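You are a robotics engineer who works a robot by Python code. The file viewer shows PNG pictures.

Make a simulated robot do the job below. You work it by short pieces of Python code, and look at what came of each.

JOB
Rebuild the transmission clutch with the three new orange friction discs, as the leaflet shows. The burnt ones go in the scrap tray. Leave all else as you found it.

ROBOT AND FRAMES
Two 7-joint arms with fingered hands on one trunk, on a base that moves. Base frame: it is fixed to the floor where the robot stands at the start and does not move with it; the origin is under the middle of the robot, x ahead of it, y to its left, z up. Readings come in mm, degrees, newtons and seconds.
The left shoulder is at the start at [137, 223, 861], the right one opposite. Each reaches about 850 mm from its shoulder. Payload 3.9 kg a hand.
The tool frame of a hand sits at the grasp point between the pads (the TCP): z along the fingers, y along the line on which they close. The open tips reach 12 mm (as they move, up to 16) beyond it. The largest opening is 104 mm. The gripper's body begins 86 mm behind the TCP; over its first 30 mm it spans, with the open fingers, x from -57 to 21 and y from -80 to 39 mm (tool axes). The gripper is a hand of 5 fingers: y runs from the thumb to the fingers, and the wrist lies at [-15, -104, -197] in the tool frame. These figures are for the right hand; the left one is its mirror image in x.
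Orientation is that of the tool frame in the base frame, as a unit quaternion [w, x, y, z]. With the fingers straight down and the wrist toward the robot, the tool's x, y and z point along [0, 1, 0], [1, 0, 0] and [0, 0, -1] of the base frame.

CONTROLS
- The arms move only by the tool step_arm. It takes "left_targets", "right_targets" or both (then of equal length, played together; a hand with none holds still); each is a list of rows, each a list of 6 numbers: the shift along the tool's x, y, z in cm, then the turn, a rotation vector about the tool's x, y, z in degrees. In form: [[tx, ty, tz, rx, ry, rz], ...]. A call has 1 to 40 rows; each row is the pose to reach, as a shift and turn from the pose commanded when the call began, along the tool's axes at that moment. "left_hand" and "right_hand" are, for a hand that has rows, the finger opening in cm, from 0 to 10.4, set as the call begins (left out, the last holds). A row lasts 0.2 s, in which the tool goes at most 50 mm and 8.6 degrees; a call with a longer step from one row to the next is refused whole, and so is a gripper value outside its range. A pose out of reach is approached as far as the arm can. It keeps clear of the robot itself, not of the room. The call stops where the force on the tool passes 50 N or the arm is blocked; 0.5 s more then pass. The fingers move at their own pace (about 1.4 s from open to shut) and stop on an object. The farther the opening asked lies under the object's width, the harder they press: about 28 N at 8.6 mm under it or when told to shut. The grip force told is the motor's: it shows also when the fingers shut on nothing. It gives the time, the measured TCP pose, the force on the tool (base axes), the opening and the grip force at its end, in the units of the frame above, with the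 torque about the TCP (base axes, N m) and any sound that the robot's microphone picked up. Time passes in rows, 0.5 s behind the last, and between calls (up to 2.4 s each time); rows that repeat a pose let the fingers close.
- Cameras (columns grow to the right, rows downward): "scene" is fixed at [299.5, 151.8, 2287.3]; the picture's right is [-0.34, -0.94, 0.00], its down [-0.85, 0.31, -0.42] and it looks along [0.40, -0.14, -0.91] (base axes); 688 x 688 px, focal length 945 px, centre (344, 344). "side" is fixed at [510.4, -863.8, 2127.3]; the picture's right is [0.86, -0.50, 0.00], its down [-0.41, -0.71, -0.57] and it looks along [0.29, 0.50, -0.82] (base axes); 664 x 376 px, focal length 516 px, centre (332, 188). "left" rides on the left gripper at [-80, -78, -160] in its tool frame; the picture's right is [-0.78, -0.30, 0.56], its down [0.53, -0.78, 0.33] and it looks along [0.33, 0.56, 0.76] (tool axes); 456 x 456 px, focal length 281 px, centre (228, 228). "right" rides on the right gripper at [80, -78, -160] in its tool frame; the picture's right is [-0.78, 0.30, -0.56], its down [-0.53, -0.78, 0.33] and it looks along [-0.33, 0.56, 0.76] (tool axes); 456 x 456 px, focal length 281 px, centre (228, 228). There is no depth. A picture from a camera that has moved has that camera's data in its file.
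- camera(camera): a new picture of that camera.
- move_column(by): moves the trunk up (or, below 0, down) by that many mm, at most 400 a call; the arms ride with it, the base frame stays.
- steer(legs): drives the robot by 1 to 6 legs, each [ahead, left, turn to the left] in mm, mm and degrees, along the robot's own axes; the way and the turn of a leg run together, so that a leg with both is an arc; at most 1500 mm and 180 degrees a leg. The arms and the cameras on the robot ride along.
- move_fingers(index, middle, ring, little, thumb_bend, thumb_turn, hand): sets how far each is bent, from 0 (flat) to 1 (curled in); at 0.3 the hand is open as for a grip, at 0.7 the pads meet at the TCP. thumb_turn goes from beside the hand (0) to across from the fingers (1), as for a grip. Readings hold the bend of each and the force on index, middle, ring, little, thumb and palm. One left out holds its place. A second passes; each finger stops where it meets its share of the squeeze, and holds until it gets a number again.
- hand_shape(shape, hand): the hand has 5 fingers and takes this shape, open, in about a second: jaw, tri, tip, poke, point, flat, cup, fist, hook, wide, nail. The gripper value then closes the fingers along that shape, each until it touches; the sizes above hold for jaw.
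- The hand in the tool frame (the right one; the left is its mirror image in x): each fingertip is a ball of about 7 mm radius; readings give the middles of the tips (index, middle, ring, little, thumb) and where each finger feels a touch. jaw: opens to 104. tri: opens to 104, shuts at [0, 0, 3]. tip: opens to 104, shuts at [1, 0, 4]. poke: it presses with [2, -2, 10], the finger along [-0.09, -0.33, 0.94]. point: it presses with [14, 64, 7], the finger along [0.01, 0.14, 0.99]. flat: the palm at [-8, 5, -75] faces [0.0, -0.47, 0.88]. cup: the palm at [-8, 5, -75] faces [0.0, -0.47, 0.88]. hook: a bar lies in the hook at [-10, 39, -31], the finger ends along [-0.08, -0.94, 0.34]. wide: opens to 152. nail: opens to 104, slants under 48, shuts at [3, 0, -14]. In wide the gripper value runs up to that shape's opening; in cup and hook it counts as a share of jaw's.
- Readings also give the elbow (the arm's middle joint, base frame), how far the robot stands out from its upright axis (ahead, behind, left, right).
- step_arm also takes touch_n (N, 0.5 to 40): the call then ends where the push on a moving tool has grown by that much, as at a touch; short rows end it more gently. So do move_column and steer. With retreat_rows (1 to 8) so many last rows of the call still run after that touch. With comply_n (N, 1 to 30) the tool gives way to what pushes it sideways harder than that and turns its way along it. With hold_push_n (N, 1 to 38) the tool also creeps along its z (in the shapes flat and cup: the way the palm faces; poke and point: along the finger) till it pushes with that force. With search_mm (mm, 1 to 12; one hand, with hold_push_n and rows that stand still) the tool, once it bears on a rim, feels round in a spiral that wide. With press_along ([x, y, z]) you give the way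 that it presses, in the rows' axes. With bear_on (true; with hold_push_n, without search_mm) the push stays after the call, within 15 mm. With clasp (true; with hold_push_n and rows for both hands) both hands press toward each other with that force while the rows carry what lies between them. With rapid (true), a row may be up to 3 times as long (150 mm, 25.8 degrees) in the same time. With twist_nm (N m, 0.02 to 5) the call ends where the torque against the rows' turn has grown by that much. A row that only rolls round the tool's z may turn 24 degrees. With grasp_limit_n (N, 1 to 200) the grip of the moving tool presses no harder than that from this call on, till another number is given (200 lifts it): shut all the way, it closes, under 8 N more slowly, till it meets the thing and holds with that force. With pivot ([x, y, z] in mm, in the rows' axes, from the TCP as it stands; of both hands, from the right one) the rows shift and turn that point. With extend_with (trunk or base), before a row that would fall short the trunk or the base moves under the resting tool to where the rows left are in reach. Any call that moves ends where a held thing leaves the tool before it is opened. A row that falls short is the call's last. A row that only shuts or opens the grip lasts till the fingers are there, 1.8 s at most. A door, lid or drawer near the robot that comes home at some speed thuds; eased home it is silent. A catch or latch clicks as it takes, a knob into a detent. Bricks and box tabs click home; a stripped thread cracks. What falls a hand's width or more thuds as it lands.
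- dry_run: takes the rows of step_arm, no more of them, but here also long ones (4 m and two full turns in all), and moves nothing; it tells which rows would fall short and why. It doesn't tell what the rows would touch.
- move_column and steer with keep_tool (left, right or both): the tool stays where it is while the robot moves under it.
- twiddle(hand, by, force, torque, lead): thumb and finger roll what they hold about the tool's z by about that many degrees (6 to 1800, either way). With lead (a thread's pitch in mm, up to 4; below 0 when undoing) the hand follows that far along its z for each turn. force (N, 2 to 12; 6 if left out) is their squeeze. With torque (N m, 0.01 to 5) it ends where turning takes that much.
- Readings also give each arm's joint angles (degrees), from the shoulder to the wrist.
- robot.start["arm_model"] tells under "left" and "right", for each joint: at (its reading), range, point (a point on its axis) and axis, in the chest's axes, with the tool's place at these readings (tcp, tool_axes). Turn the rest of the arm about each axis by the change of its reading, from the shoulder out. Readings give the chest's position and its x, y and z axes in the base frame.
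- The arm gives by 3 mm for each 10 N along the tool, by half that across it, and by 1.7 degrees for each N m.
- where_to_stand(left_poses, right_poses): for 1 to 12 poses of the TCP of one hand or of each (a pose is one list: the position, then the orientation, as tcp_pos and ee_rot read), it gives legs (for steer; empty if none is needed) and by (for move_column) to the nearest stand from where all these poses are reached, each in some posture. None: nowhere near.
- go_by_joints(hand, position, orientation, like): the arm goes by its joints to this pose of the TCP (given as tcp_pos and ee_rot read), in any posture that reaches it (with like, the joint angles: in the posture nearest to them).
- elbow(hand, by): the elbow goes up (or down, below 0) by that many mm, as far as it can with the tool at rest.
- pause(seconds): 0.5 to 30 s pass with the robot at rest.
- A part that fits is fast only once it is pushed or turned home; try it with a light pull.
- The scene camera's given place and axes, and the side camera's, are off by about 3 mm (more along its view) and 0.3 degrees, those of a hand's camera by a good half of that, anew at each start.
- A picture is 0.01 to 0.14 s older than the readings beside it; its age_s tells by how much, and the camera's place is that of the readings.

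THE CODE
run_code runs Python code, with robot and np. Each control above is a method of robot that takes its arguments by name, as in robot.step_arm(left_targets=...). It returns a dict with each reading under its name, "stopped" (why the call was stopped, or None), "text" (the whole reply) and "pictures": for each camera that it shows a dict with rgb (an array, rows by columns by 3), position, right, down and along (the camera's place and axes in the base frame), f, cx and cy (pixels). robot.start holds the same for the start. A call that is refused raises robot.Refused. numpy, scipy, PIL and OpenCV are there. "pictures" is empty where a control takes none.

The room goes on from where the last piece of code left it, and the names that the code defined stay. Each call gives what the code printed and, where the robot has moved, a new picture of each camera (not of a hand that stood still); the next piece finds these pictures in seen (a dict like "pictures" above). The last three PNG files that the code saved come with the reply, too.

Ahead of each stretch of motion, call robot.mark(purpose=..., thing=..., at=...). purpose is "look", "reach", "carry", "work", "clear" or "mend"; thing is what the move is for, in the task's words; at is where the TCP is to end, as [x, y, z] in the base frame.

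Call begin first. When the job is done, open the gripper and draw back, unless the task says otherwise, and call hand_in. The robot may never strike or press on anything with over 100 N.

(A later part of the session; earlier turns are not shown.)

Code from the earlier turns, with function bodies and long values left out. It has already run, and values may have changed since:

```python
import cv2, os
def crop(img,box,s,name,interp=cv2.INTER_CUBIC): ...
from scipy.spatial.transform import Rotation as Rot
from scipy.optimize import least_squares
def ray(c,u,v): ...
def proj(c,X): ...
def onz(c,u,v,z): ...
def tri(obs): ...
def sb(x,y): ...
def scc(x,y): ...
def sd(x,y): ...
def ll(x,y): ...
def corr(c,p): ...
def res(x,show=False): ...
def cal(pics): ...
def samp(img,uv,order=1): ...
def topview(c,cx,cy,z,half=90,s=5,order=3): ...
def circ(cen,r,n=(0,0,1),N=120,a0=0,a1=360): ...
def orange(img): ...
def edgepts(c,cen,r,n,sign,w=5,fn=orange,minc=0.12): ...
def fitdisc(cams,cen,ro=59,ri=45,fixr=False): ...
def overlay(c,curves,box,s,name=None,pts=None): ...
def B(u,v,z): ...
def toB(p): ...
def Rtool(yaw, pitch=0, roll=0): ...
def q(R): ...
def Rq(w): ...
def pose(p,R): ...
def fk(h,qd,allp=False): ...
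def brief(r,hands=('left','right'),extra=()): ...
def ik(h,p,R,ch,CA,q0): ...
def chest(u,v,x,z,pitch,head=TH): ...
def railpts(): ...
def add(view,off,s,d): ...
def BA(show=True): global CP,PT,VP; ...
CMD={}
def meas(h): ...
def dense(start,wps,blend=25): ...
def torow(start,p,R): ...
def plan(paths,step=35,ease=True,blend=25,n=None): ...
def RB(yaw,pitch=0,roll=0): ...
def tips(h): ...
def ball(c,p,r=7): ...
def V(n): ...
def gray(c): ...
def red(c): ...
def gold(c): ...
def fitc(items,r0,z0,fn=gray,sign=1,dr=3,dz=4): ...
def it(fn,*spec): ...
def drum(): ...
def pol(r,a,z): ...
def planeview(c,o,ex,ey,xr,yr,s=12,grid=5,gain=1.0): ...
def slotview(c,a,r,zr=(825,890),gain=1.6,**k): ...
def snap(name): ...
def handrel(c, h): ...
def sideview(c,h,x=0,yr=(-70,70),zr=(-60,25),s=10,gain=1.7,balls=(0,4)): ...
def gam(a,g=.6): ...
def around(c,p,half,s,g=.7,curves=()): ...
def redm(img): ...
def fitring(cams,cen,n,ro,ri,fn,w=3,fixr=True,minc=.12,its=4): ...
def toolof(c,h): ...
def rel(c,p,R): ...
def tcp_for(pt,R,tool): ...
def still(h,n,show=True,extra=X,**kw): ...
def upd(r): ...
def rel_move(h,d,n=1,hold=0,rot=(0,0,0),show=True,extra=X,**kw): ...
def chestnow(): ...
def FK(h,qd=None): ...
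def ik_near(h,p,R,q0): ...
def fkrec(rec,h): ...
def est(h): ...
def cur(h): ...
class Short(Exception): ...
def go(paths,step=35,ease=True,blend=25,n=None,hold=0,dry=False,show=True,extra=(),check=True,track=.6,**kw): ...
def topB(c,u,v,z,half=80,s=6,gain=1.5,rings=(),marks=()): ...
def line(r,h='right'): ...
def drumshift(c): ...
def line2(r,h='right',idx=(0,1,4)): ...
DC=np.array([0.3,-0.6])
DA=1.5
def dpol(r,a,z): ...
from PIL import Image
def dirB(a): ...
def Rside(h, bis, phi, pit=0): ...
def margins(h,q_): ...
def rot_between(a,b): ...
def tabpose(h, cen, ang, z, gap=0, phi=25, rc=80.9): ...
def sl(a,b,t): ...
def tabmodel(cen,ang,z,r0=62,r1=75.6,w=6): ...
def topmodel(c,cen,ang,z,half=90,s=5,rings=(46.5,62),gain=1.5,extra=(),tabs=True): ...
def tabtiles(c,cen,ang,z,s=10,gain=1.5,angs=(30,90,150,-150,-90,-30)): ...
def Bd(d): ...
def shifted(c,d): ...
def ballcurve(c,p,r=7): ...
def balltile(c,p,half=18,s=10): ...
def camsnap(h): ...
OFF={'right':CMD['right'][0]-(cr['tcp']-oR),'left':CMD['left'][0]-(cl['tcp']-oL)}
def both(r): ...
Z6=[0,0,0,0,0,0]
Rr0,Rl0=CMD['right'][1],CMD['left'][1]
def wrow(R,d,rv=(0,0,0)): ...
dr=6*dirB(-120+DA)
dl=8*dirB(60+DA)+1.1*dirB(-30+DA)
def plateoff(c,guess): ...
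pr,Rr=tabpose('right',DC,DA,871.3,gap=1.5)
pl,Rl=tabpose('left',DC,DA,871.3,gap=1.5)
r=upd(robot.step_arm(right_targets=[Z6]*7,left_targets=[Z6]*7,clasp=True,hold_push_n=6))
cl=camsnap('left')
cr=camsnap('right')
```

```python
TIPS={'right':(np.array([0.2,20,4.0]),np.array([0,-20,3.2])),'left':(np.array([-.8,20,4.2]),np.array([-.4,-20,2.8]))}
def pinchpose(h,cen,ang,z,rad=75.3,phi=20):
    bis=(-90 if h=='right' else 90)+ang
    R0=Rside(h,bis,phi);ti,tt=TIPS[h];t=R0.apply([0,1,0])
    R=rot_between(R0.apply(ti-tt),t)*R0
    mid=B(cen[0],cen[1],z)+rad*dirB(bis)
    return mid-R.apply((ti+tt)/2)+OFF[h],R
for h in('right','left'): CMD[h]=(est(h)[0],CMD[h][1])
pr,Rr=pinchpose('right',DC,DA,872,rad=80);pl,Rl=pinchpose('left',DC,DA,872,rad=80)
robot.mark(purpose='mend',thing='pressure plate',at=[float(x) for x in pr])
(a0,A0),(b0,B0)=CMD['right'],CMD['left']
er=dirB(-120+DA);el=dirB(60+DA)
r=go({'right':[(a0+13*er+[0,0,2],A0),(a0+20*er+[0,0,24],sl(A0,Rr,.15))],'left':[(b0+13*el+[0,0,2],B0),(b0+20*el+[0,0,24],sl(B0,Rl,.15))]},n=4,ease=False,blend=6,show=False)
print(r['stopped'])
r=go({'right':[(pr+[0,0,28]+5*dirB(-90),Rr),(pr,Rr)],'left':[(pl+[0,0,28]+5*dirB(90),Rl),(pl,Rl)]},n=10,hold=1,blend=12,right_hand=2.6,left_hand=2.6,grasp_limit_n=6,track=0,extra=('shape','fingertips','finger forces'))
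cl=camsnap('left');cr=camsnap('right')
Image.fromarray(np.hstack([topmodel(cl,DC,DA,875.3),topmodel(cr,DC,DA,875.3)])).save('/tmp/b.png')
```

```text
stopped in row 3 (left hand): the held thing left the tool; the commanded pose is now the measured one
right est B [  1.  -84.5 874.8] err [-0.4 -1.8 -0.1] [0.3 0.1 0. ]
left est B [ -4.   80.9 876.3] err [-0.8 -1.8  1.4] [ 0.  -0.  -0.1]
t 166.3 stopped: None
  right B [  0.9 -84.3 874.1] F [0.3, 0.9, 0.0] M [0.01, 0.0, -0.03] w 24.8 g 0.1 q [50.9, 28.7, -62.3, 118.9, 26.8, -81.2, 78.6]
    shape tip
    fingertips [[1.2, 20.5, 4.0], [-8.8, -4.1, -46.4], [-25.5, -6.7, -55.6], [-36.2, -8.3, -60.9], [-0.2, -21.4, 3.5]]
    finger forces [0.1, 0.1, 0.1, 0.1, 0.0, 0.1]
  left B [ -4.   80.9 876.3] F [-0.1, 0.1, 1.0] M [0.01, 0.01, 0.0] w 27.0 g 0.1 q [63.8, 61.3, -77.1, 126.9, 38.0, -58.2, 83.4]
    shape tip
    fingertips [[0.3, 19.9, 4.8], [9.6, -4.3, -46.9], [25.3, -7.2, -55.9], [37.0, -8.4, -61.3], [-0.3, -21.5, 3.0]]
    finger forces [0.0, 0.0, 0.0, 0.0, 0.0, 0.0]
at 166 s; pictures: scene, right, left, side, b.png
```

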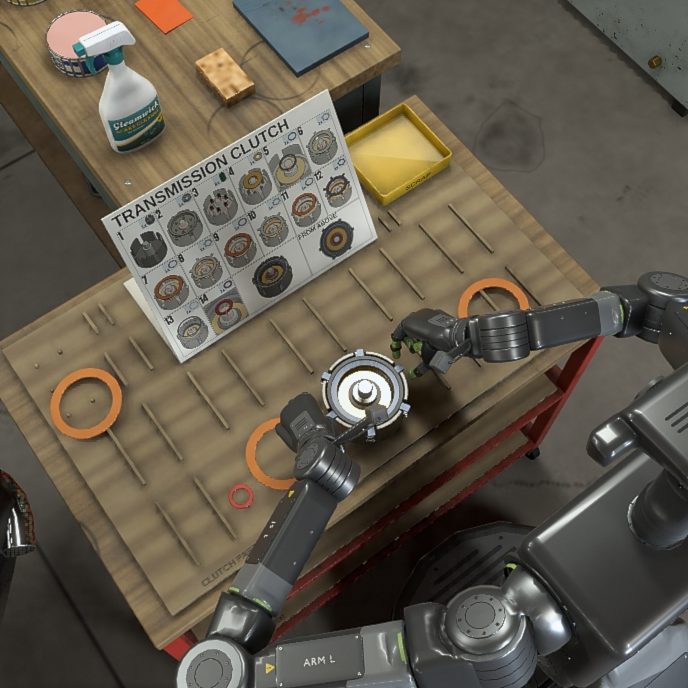

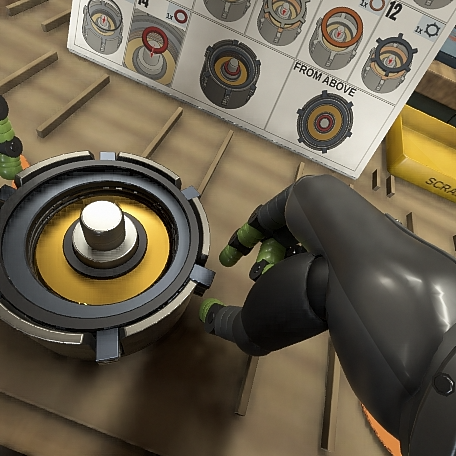

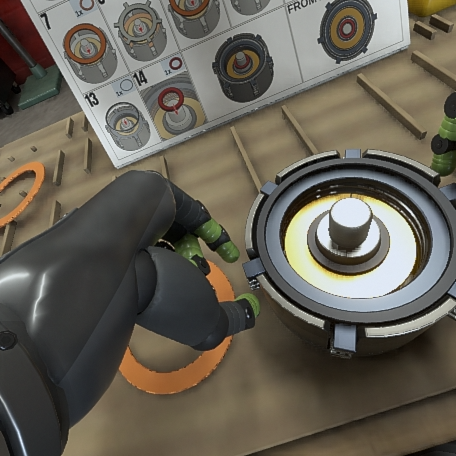

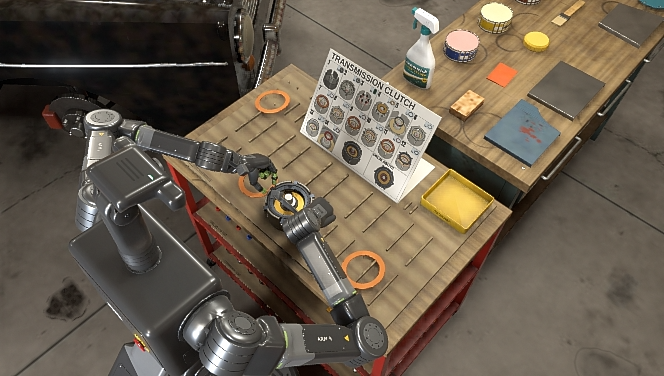

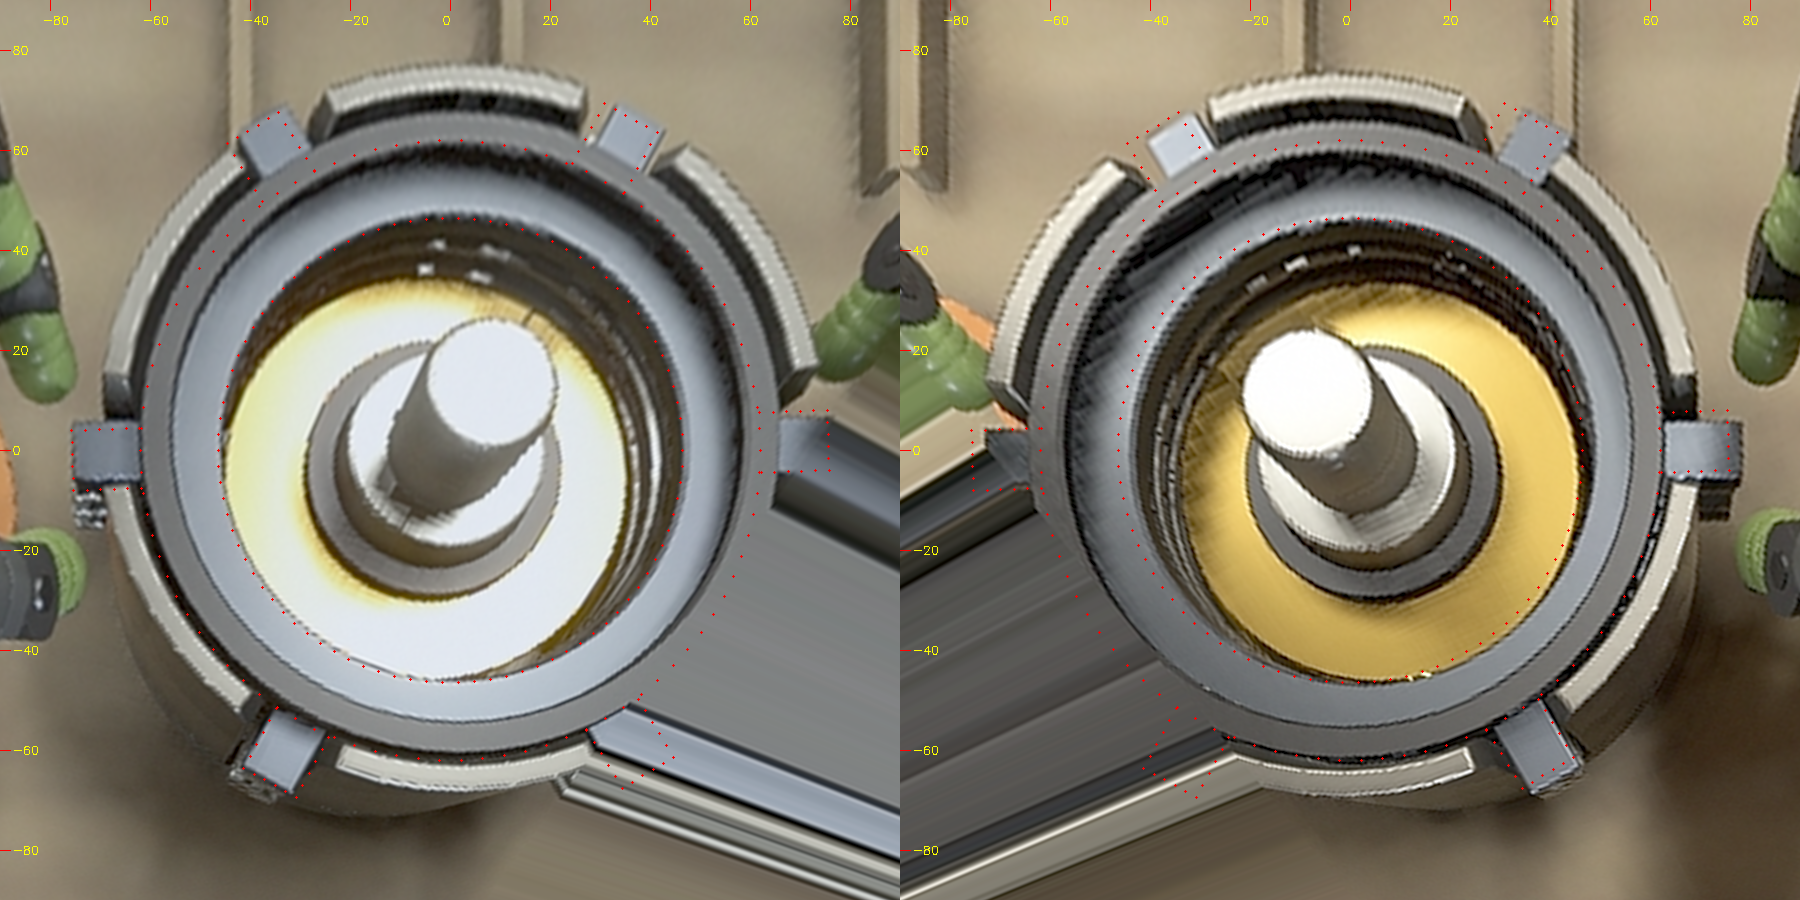

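```python
def edgefit(c,cen,ang,z,rin=46.5,tabs=True,rout=None,w=(2.5,1.5,1.0),fixz=False,show=True,ztop_prior=2.0):
    # top-face outline of a plate; only edges whose side face is hidden from the camera
    x=np.array([cen[0],cen[1],z,ang],float);x0=x.copy()
    g=c['rgb'].astype(np.float32)
    def model(x):
        P=[];N=[];o=B(x[0],x[1],x[2])
        if tabs:
            for a in range(30,390,60):
                e=dirB(a+x[3]);t=dirB(a+x[3]+90)
                for s in np.linspace(-4,4,6): P.append(o+75.6*e+s*t);N.append(e)
                for s in np.linspace(69.5,74,4):
                    for sg in(1,-1): P.append(o+s*e+sg*5.7*t);N.append(sg*t)
        for a in np.arange(0,360,5.):
            e=dirB(a)
            if rin: P.append(o+rin*e);N.append(-e)
            if rout and min(abs((a-x[3]-30+30)%60-30),99)>8: P.append(o+rout*e);N.append(e)
        return np.array(P),np.array(N)
    for ww in w:
        P,N=model(x);V=c['position']-P;V/=np.linalg.norm(V,axis=1)[:,None]
        ok=(N*V).sum(1)<0.08
        s=np.linspace(-ww-.6,ww+.6,41);X=P[:,None]+s[None,:,None]*N[:,None]
        uv=proj(c,X.reshape(-1,3)).reshape(len(P),len(s),2);H,W=g.shape[:2]
        ok&=((uv>2)&(uv<[W-2,H-2])).all((1,2))
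        I=np.sqrt(np.clip(samp(c['rgb'],uv,3),1,255).astype(float))
        k=max(1,int(round(.45/(s[1]-s[0]))));G=np.linalg.norm(I[:,2*k:]-I[:,:-2*k],axis=2);sm=s[k:-k]
        j=(G*np.exp(-(sm/ww)**2/2)).argmax(1);m=G[np.arange(len(P)),j];ok&=(m>1.0)&(j>0)&(j<len(sm)-1)
        E=P+sm[j][:,None]*N;D=E-c['position']
        def f(y):
            P2,N2=model(y) if not rout else (None,None)
            if rout:
                Rz=Rot.from_euler('z',y[3]-x[3],degrees=True);o=B(*x[:3]);P2=B(*y[:3])+Rz.apply(P-o);N2=Rz.apply(N)
            Q=c['position']+D*((y[2]-c['position'][2])/D[:,2])[:,None]
            return np.r_[((Q-P2)*N2).sum(1)[ok],(y[2]-x0[2])*(30 if fixz else 1/ztop_prior),(y[3]-x0[3])*.05]
        s_=least_squares(f,x,loss='soft_l1',f_scale=.25);x=s_.x
    if show: print('fit u,v,z,ang',x.round(2),'n',ok.sum(),'mad',np.median(np.abs(s_.fun)).round(2))
    return x
DA=0.2
xl=edgefit(cl,(0.5,-1),DA,875.3);xr=edgefit(cr,(0.3,-3.5),DA,875.3)
def nearview(c,h,x,zb,s=10,gain=1.5):
    a=(-90 if h=='right' else 90)+x[3]
    o=B(x[0],x[1],0);e=dirB(a);t=dirB(x[3])
    rel=[np.array([(p-o)@t,(p-o)@e,p[2]-x[2]]).round(1) for p in (c['tips'][0],c['tips'][4])]
    print(h,'index (along,radial,below top)',rel[0],'thumb',rel[1])
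    sg=1 if h=='right' else -1
    im=planeview(c,B(x[0],x[1],x[2]),sg*e,t,(55,100) if sg>0 else (-100,-55),(-35,35),s=s,grid=5,gain=gain)
    def dot(p,col):
        q_=c['position']+(p-c['position'])*(x[2]-c['position'][2])/(p[2]-c['position'][2])
        X=(q_-o)@(sg*e)-(55 if sg>0 else -100);Y=35-(q_-o)@t;cv2.circle(im,(int(X*s),int(Y*s)),1,col,-1)
    for p in tabmodel(x[:2],x[3],x[2],w=5.7): dot(p,(255,0,0))
    for i in(0,4):
        for p in ballcurve(c,c['tips'][i]): dot(p,(255,0,255))
    return im
Image.fromarray(np.hstack([nearview(cl,'left',xl,872),nearview(cr,'right',xr,872)])).save('/tmp/a.png')
```

```text
fit u,v,z,ang [ 5.0000e-01 -1.4900e+00  8.7605e+02  3.4000e-01] n 72 mad 0.19
fit u,v,z,ang [-8.000e-02 -3.180e+00  8.753e+02  6.400e-01] n 75 mad 0.28
left index (along,radial,below top) [16.9 83.1 -2. ] thumb [-24.5  81.5  -1.3]
right index (along,radial,below top) [21.1 79.2 -3.2] thumb [-20.8  80.8  -3.9]
at 166 s; pictures: a.png
```

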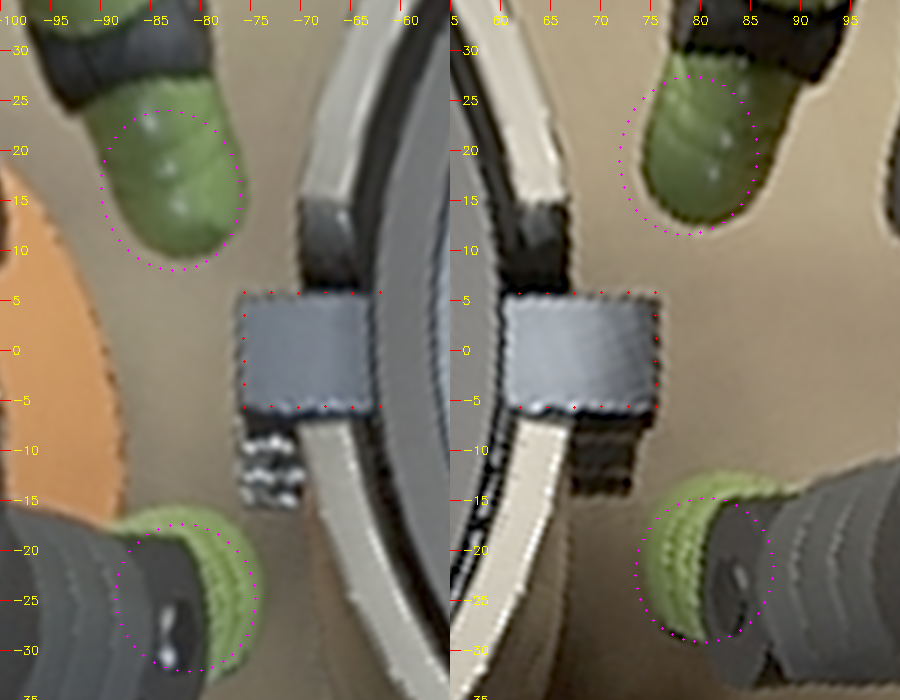

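```python
def nudge(h,d,yaw=0):
    p,R=CMD[h];return (p+Bd(d),Rot.from_euler('z',yaw,degrees=True)*R)
tr_=nudge('right',[-.4,5.6,0]);tl_=nudge('left',[3.4,-6.5,-2.0],-1.5)
robot.mark(purpose='reach',thing='pressure plate',at=[float(x) for x in tr_[0]])
r=go({'right':[tr_],'left':[tl_]},n=2,ease=False,track=0,show=False);both(r)
r=upd(robot.step_arm(right_targets=[Z6]*4,left_targets=[Z6]*4,right_hand=0,left_hand=0,grasp_limit_n=6));both(r)
print(r['right_grip_width'],r['left_grip_width'])
cl=camsnap('left');cr=camsnap('right')
xl=edgefit(cl,(0.5,-1),DA,875.3);xr=edgefit(cr,(0.3,-2.5),DA,875.3)
Image.fromarray(np.hstack([nearview(cl,'left',xl,872),nearview(cr,'right',xr,872)])).save('/tmp/a.png')
```

```text
t 167.0 
  right [  2.1 -77.4 875.8] F_B [ 0.16 -0.15 -0.8 ] M [0.01, 0.0, -0.02] ff [0.0, 0.0, 0.0, 0.0, 0.0, 0.0]
      tip [1.2, 20.5, 4.0] touch None
      tip [-0.2, -21.4, 3.5] touch None
  left [ -1.5  75.  873.1] F_B [0.51 0.68 0.1 ] M [-0.03, 0.0, -0.01] ff [0.1, 0.1, 0.0, 0.0, 0.4, 0.1]
      tip [0.3, 19.9, 4.8] touch None
      tip [-0.3, -21.5, 3.0] touch [-7.3, -19.1, 4.6]
t 169.4 
  right [  2.1 -79.1 880.1] F_B [ 0.3  -1.04  2.99] M [0.0, 0.04, 0.01] ff [7.7, 0.0, 0.0, 0.0, 6.5, 0.0]
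      tip [2.3, 3.3, 2.0] touch [-1.0, 3.3, 7.9]
      tip [0.0, -6.7, 1.2] touch [-0.4, -7.8, 7.3]
  left [4.000e-01 7.660e+01 8.776e+02] F_B [1.09 3.19 1.97] M [-0.02, 0.0, 0.02] ff [10.9, 0.1, 0.0, 0.0, 5.3, 0.0]
      tip [-2.4, 3.7, 2.7] touch [-1.8, 2.6, 5.2]
      tip [1.9, -7.4, 1.5] touch [-0.4, -4.8, 4.1]
5.3 4.2
fit u,v,z,ang [ 6.600e-01 -1.160e+00  8.734e+02  6.900e-01] n 70 mad 0.23
fit u,v,z,ang [ 3.6000e-01 -3.7300e+00  8.7479e+02  1.1100e+00] n 70 mad 0.19
left index (along,radial,below top) [ 6.3 75.9  2.3] thumb [-4.8 80.2  1.6]
right index (along,radial,below top) [ 4.4 74.   5.6] thumb [-5.6 76.4  5.3]
at 169 s; pictures: scene, right, left, side, a.png
```

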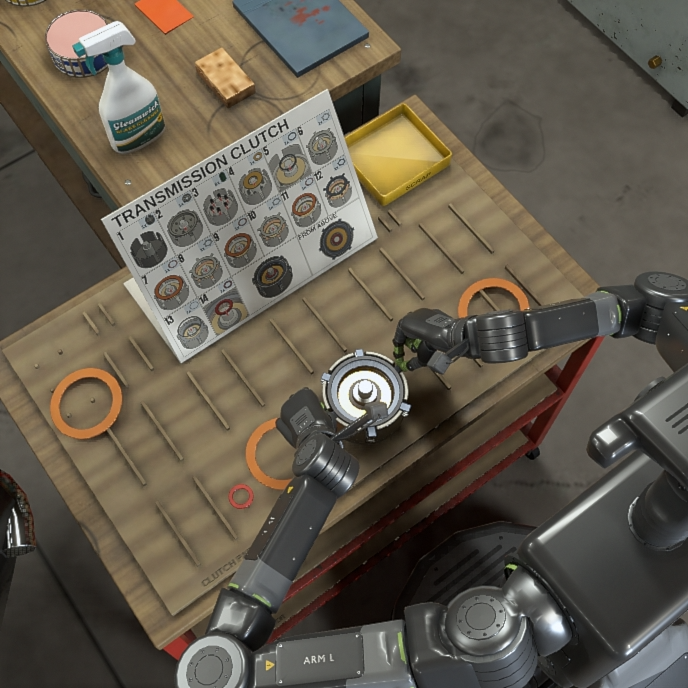

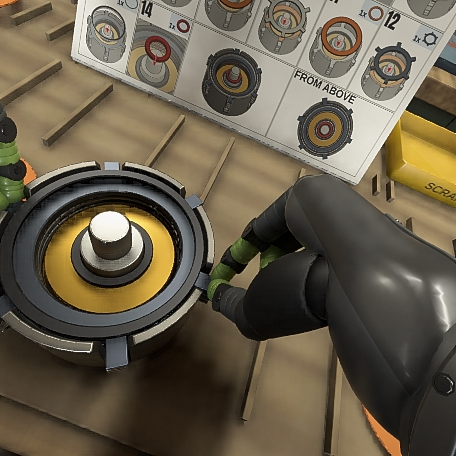

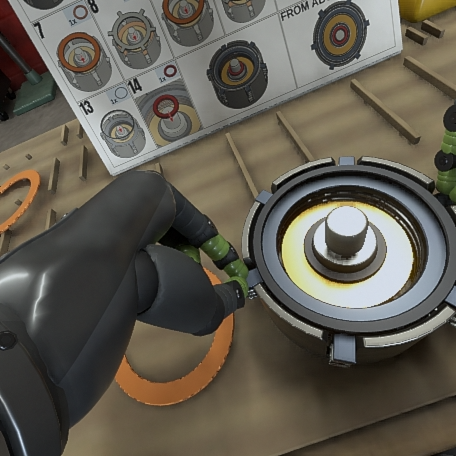

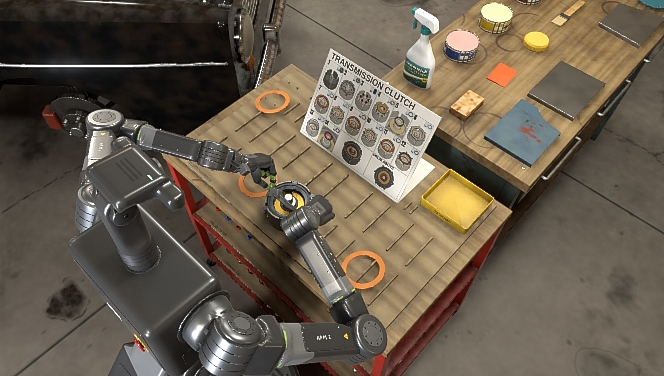

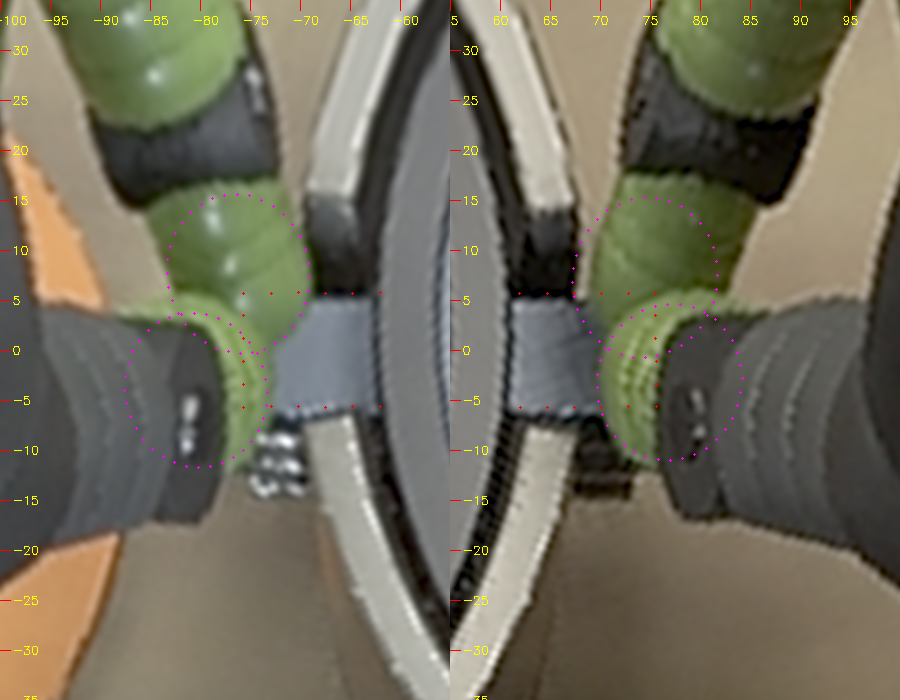

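```python
robot.mark(purpose='mend',thing='pressure plate',at=[float(x) for x in nudge('right',[0,1.5,-4])[0]])
tr_=nudge('right',[0,1.5,-4.0]);tl_=nudge('left',[.5,-1.0,-3.0])
rows={h:[Z6,Z6]+[torow(CMD[h],CMD[h][0]+(t[0]-CMD[h][0])*k,t[1]) for k in(.6,1,1)] for h,t in(('right',tr_),('left',tl_))}
r=upd(robot.step_arm(right_targets=rows['right'],left_targets=rows['left'],right_hand=2.4,left_hand=2.4));both(r)
CMD['right']=tr_;CMD['left']=tl_
for h in('right','left'): print(h,toB(est(h)[0]).round(1),toB(CMD[h][0]).round(1))
cl=camsnap('left');cr=camsnap('right')
xl=edgefit(cl,(0.5,-1),DA,875.3);xr=edgefit(cr,(0.3,-2.5),DA,875.3)
Image.fromarray(np.hstack([nearview(cl,'left',xl,872),nearview(cr,'right',xr,872)])).save('/tmp/a.png')
```

```text
t 171.8 
  right [  1.8 -77.  871. ] F_B [ 0.25  0.14 -0.1 ] M [0.0, 0.0, -0.03] ff [0.1, 0.0, 0.0, 0.1, 0.0, 0.1]
      tip [-0.1, 18.9, 3.7] touch None
      tip [-0.4, -19.7, 2.5] touch None
  left [  1.2  73.9 870.5] F_B [-0.07  1.17 -0.8 ] M [0.0, 0.03, 0.01] ff [0.0, 0.1, 0.0, 0.0, 0.9, 0.0]
      tip [0.1, 19.1, 4.6] touch None
      tip [0.5, -20.4, 3.3] touch [-6.3, -17.8, 5.1]
right [  2.9 -76.3 871. ] [  1.5 -75.8 870.8]
left [  2.   73.9 869.8] [  1.1  74.9 870. ]
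fit u,v,z,ang [-1.6700e+00 -1.9800e+00  8.7452e+02  4.2000e-01] n 74 mad 0.31
fit u,v,z,ang [ 3.4000e-01 -3.4500e+00  8.7581e+02  8.4000e-01] n 80 mad 0.17
left index (along,radial,below top) [21.  75.7 -7.4] thumb [-18.6  75.8  -7.3]
right index (along,radial,below top) [19.6 72.6 -6.7] thumb [-19.   73.3  -6.5]
at 172 s; pictures: scene, right, left, side, a.png
```

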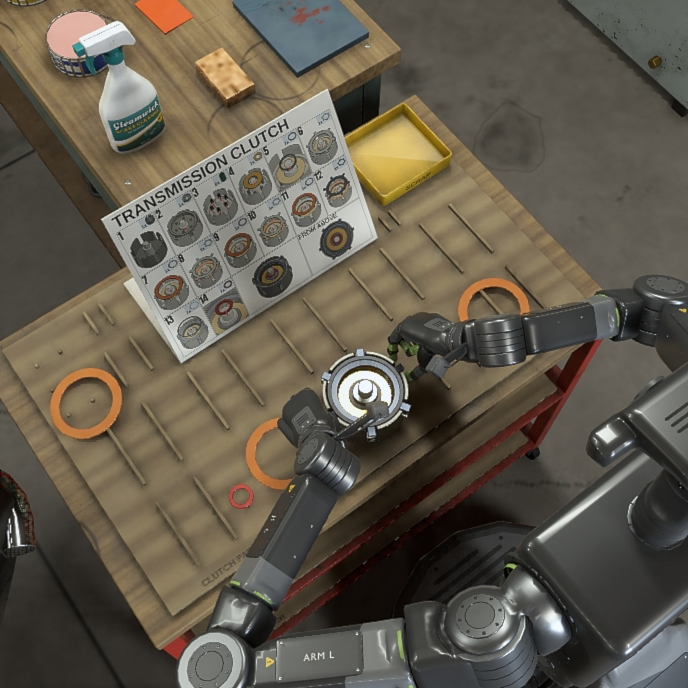

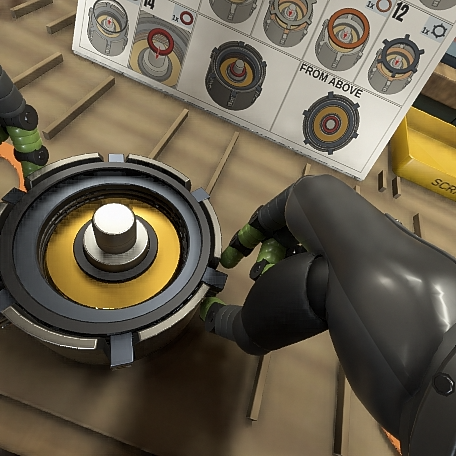

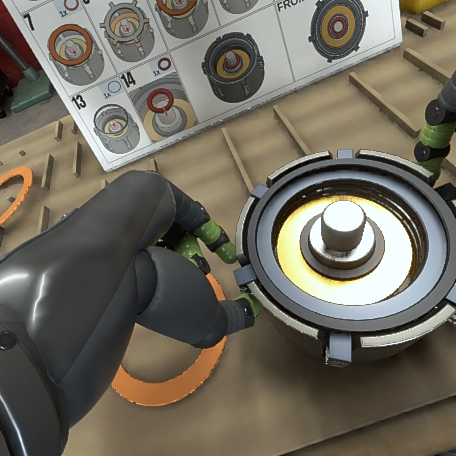

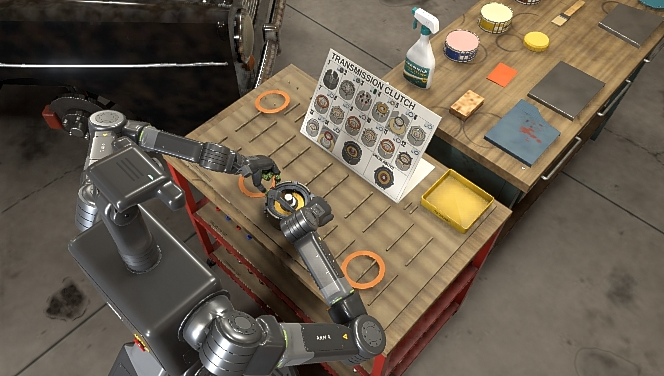

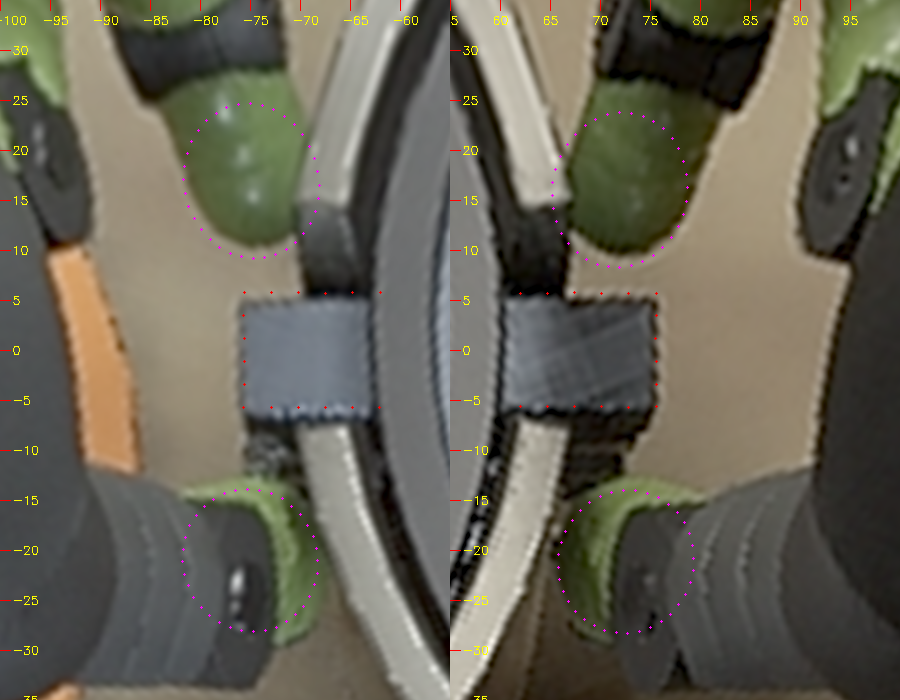

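```python
robot.mark(purpose='reach',thing='pressure plate',at=[float(x) for x in CMD['right'][0]])
tl_=nudge('left',[0,-2.0,0.3],-1.0)
rl=torow(CMD['left'],*tl_)
r=upd(robot.step_arm(right_targets=[Z6]*4,left_targets=[rl]*4,right_hand=0,left_hand=0,grasp_limit_n=4));both(r);CMD['left']=tl_
print(r['right_grip_width'],r['left_grip_width'])
for h in('right','left'): print(h,toB(est(h)[0]).round(1),toB(CMD[h][0]).round(1))
cl=camsnap('left');cr=camsnap('right')
xl=edgefit(cl,(0.5,-1),DA,875.3);xr=edgefit(cr,(0.3,-2.5),DA,875.3)
Image.fromarray(np.hstack([nearview(cl,'left',xl,872),nearview(cr,'right',xr,872)])).save('/tmp/a.png')
```

```text
t 173.0 
  right [  1.2 -77.1 872.1] F_B [ 0.27 -1.1   0.11] M [-0.07, 0.08, 0.06] ff [1.8, 0.0, 0.1, 0.0, 0.8, 0.0]
      tip [0.6, 9.4, 3.8] touch [6.0, 7.3, 6.4]
      tip [0.5, -14.1, 3.1] touch [4.8, -10.7, 5.0]
  left [  1.2  75.6 870.6] F_B [0.42 4.23 0.77] M [0.01, -0.01, 0.05] ff [5.5, 0.0, 0.0, 0.0, 1.3, 0.0]
      tip [-1.0, 9.3, 6.3] touch [-4.9, 8.2, 7.9]
      tip [1.9, -15.3, 3.1] touch [-4.0, -13.0, 4.6]
7.0 2.2
right [  2.  -76.8 871.6] [  1.5 -75.8 870.8]
left [  2.3  75.  870.6] [  1.1  72.9 870.3]
fit u,v,z,ang [ 1.4000e+00 -1.5400e+00  8.7483e+02  4.7000e-01] n 76 mad 0.23
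fit u,v,z,ang [ 8.3000e-01 -1.4100e+00  8.7383e+02  3.3000e-01] n 79 mad 0.22
left index (along,radial,below top) [11.9 72.9 -9.1] thumb [-12.8  76.6  -7.7]
right index (along,radial,below top) [10.5 73.3 -6.1] thumb [-13.1  73.7  -6. ]
at 173 s; pictures: scene, right, left, side, a.png
```

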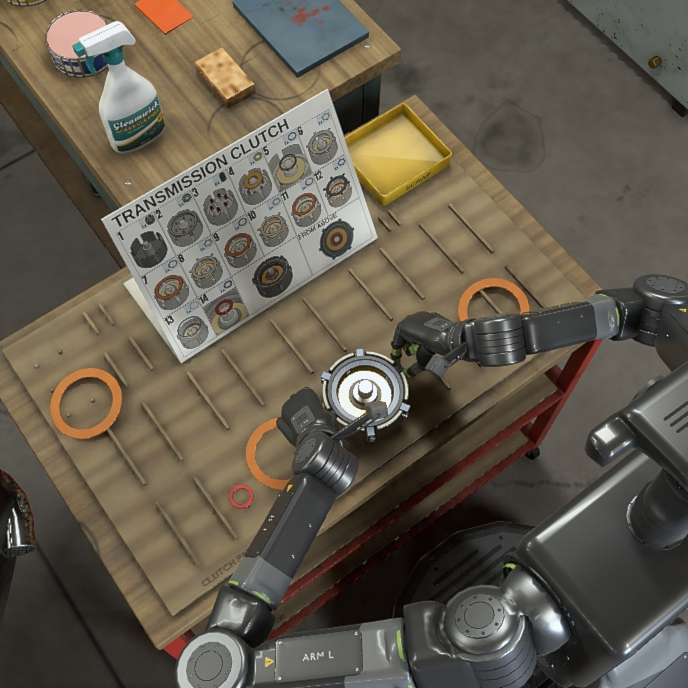

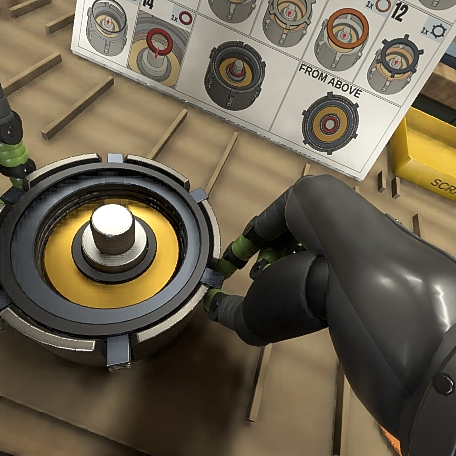

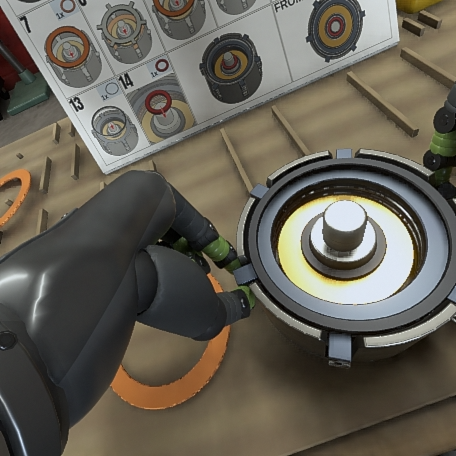

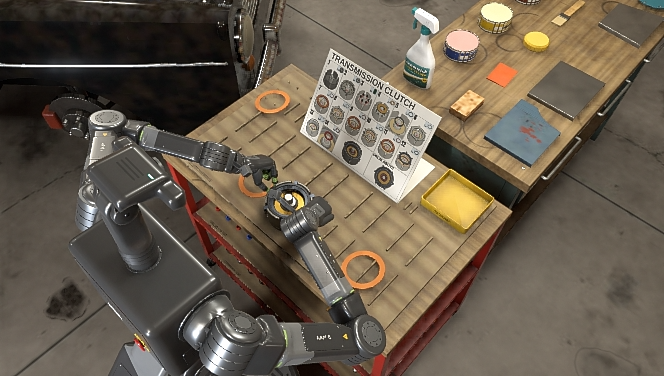

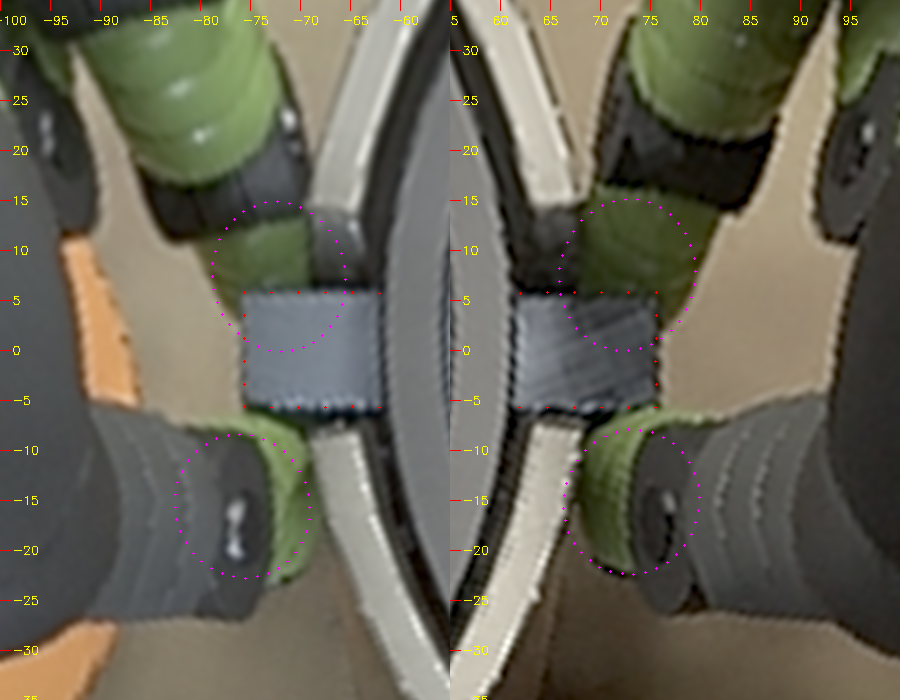

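```python
r=upd(robot.pause(seconds=.5));both(r)
ok=all(r[h+'_finger forces'][0]>1.5 and r[h+'_finger forces'][4]>1.5 and r[h+'_fingertips'][0][1]-r[h+'_fingertips'][4][1]>15 for h in('left','right'))
print(ok)
if ok:
    robot.mark(purpose='carry',thing='pressure plate',at=[float(x) for x in CMD['right'][0]+[0,0,5]])
    r=go({'right':[nudge('right',[0,-.5,5])],'left':[nudge('left',[0,1.5,5])]},n=3,hold=2,ease=False,track=0,show=False);both(r)
cl=camsnap('left');cr=camsnap('right')
xl=edgefit(cl,(0.5,-1),DA,877);xr=edgefit(cr,(0.3,-2.5),DA,877)
Image.fromarray(np.hstack([nearview(cl,'left',xl,872),nearview(cr,'right',xr,872)])).save('/tmp/a.png')
```

```text
t 173.5 
  right [  1.2 -78.1 875.6] F_B [ 0.59 -4.1   6.67] M [0.04, -0.05, -0.07] ff [1.0, 0.0, 0.0, 0.0, 0.2, 0.0]
      tip [2.1, 7.8, 3.2] touch [6.3, 6.9, 8.0]
      tip [0.5, -11.3, 2.4] touch None
  left [  2.2  75.  874.9] F_B [0.22 8.02 6.04] M [-0.03, -0.1, 0.11] ff [4.7, 0.1, 0.1, 0.0, 0.8, 0.0]
      tip [-0.7, 8.4, 5.0] touch [-6.8, 7.8, 7.1]
      tip [0.3, -10.7, 3.2] touch [-6.1, -11.4, 5.4]
False
fit u,v,z,ang [-6.5000e-01 -1.7200e+00  8.7448e+02  3.3000e-01] n 67 mad 0.24
fit u,v,z,ang [-1.1000e-01 -2.8300e+00  8.7453e+02  2.0000e-02] n 72 mad 0.19
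left index (along,radial,below top) [10.2 74.8 -4.6] thumb [-8.9 76.1 -3.8]
right index (along,radial,below top) [ 8.4 72.3 -2.5] thumb [-10.7  74.3  -2.8]
at 174 s; pictures: scene, right, left, side, a.png
```

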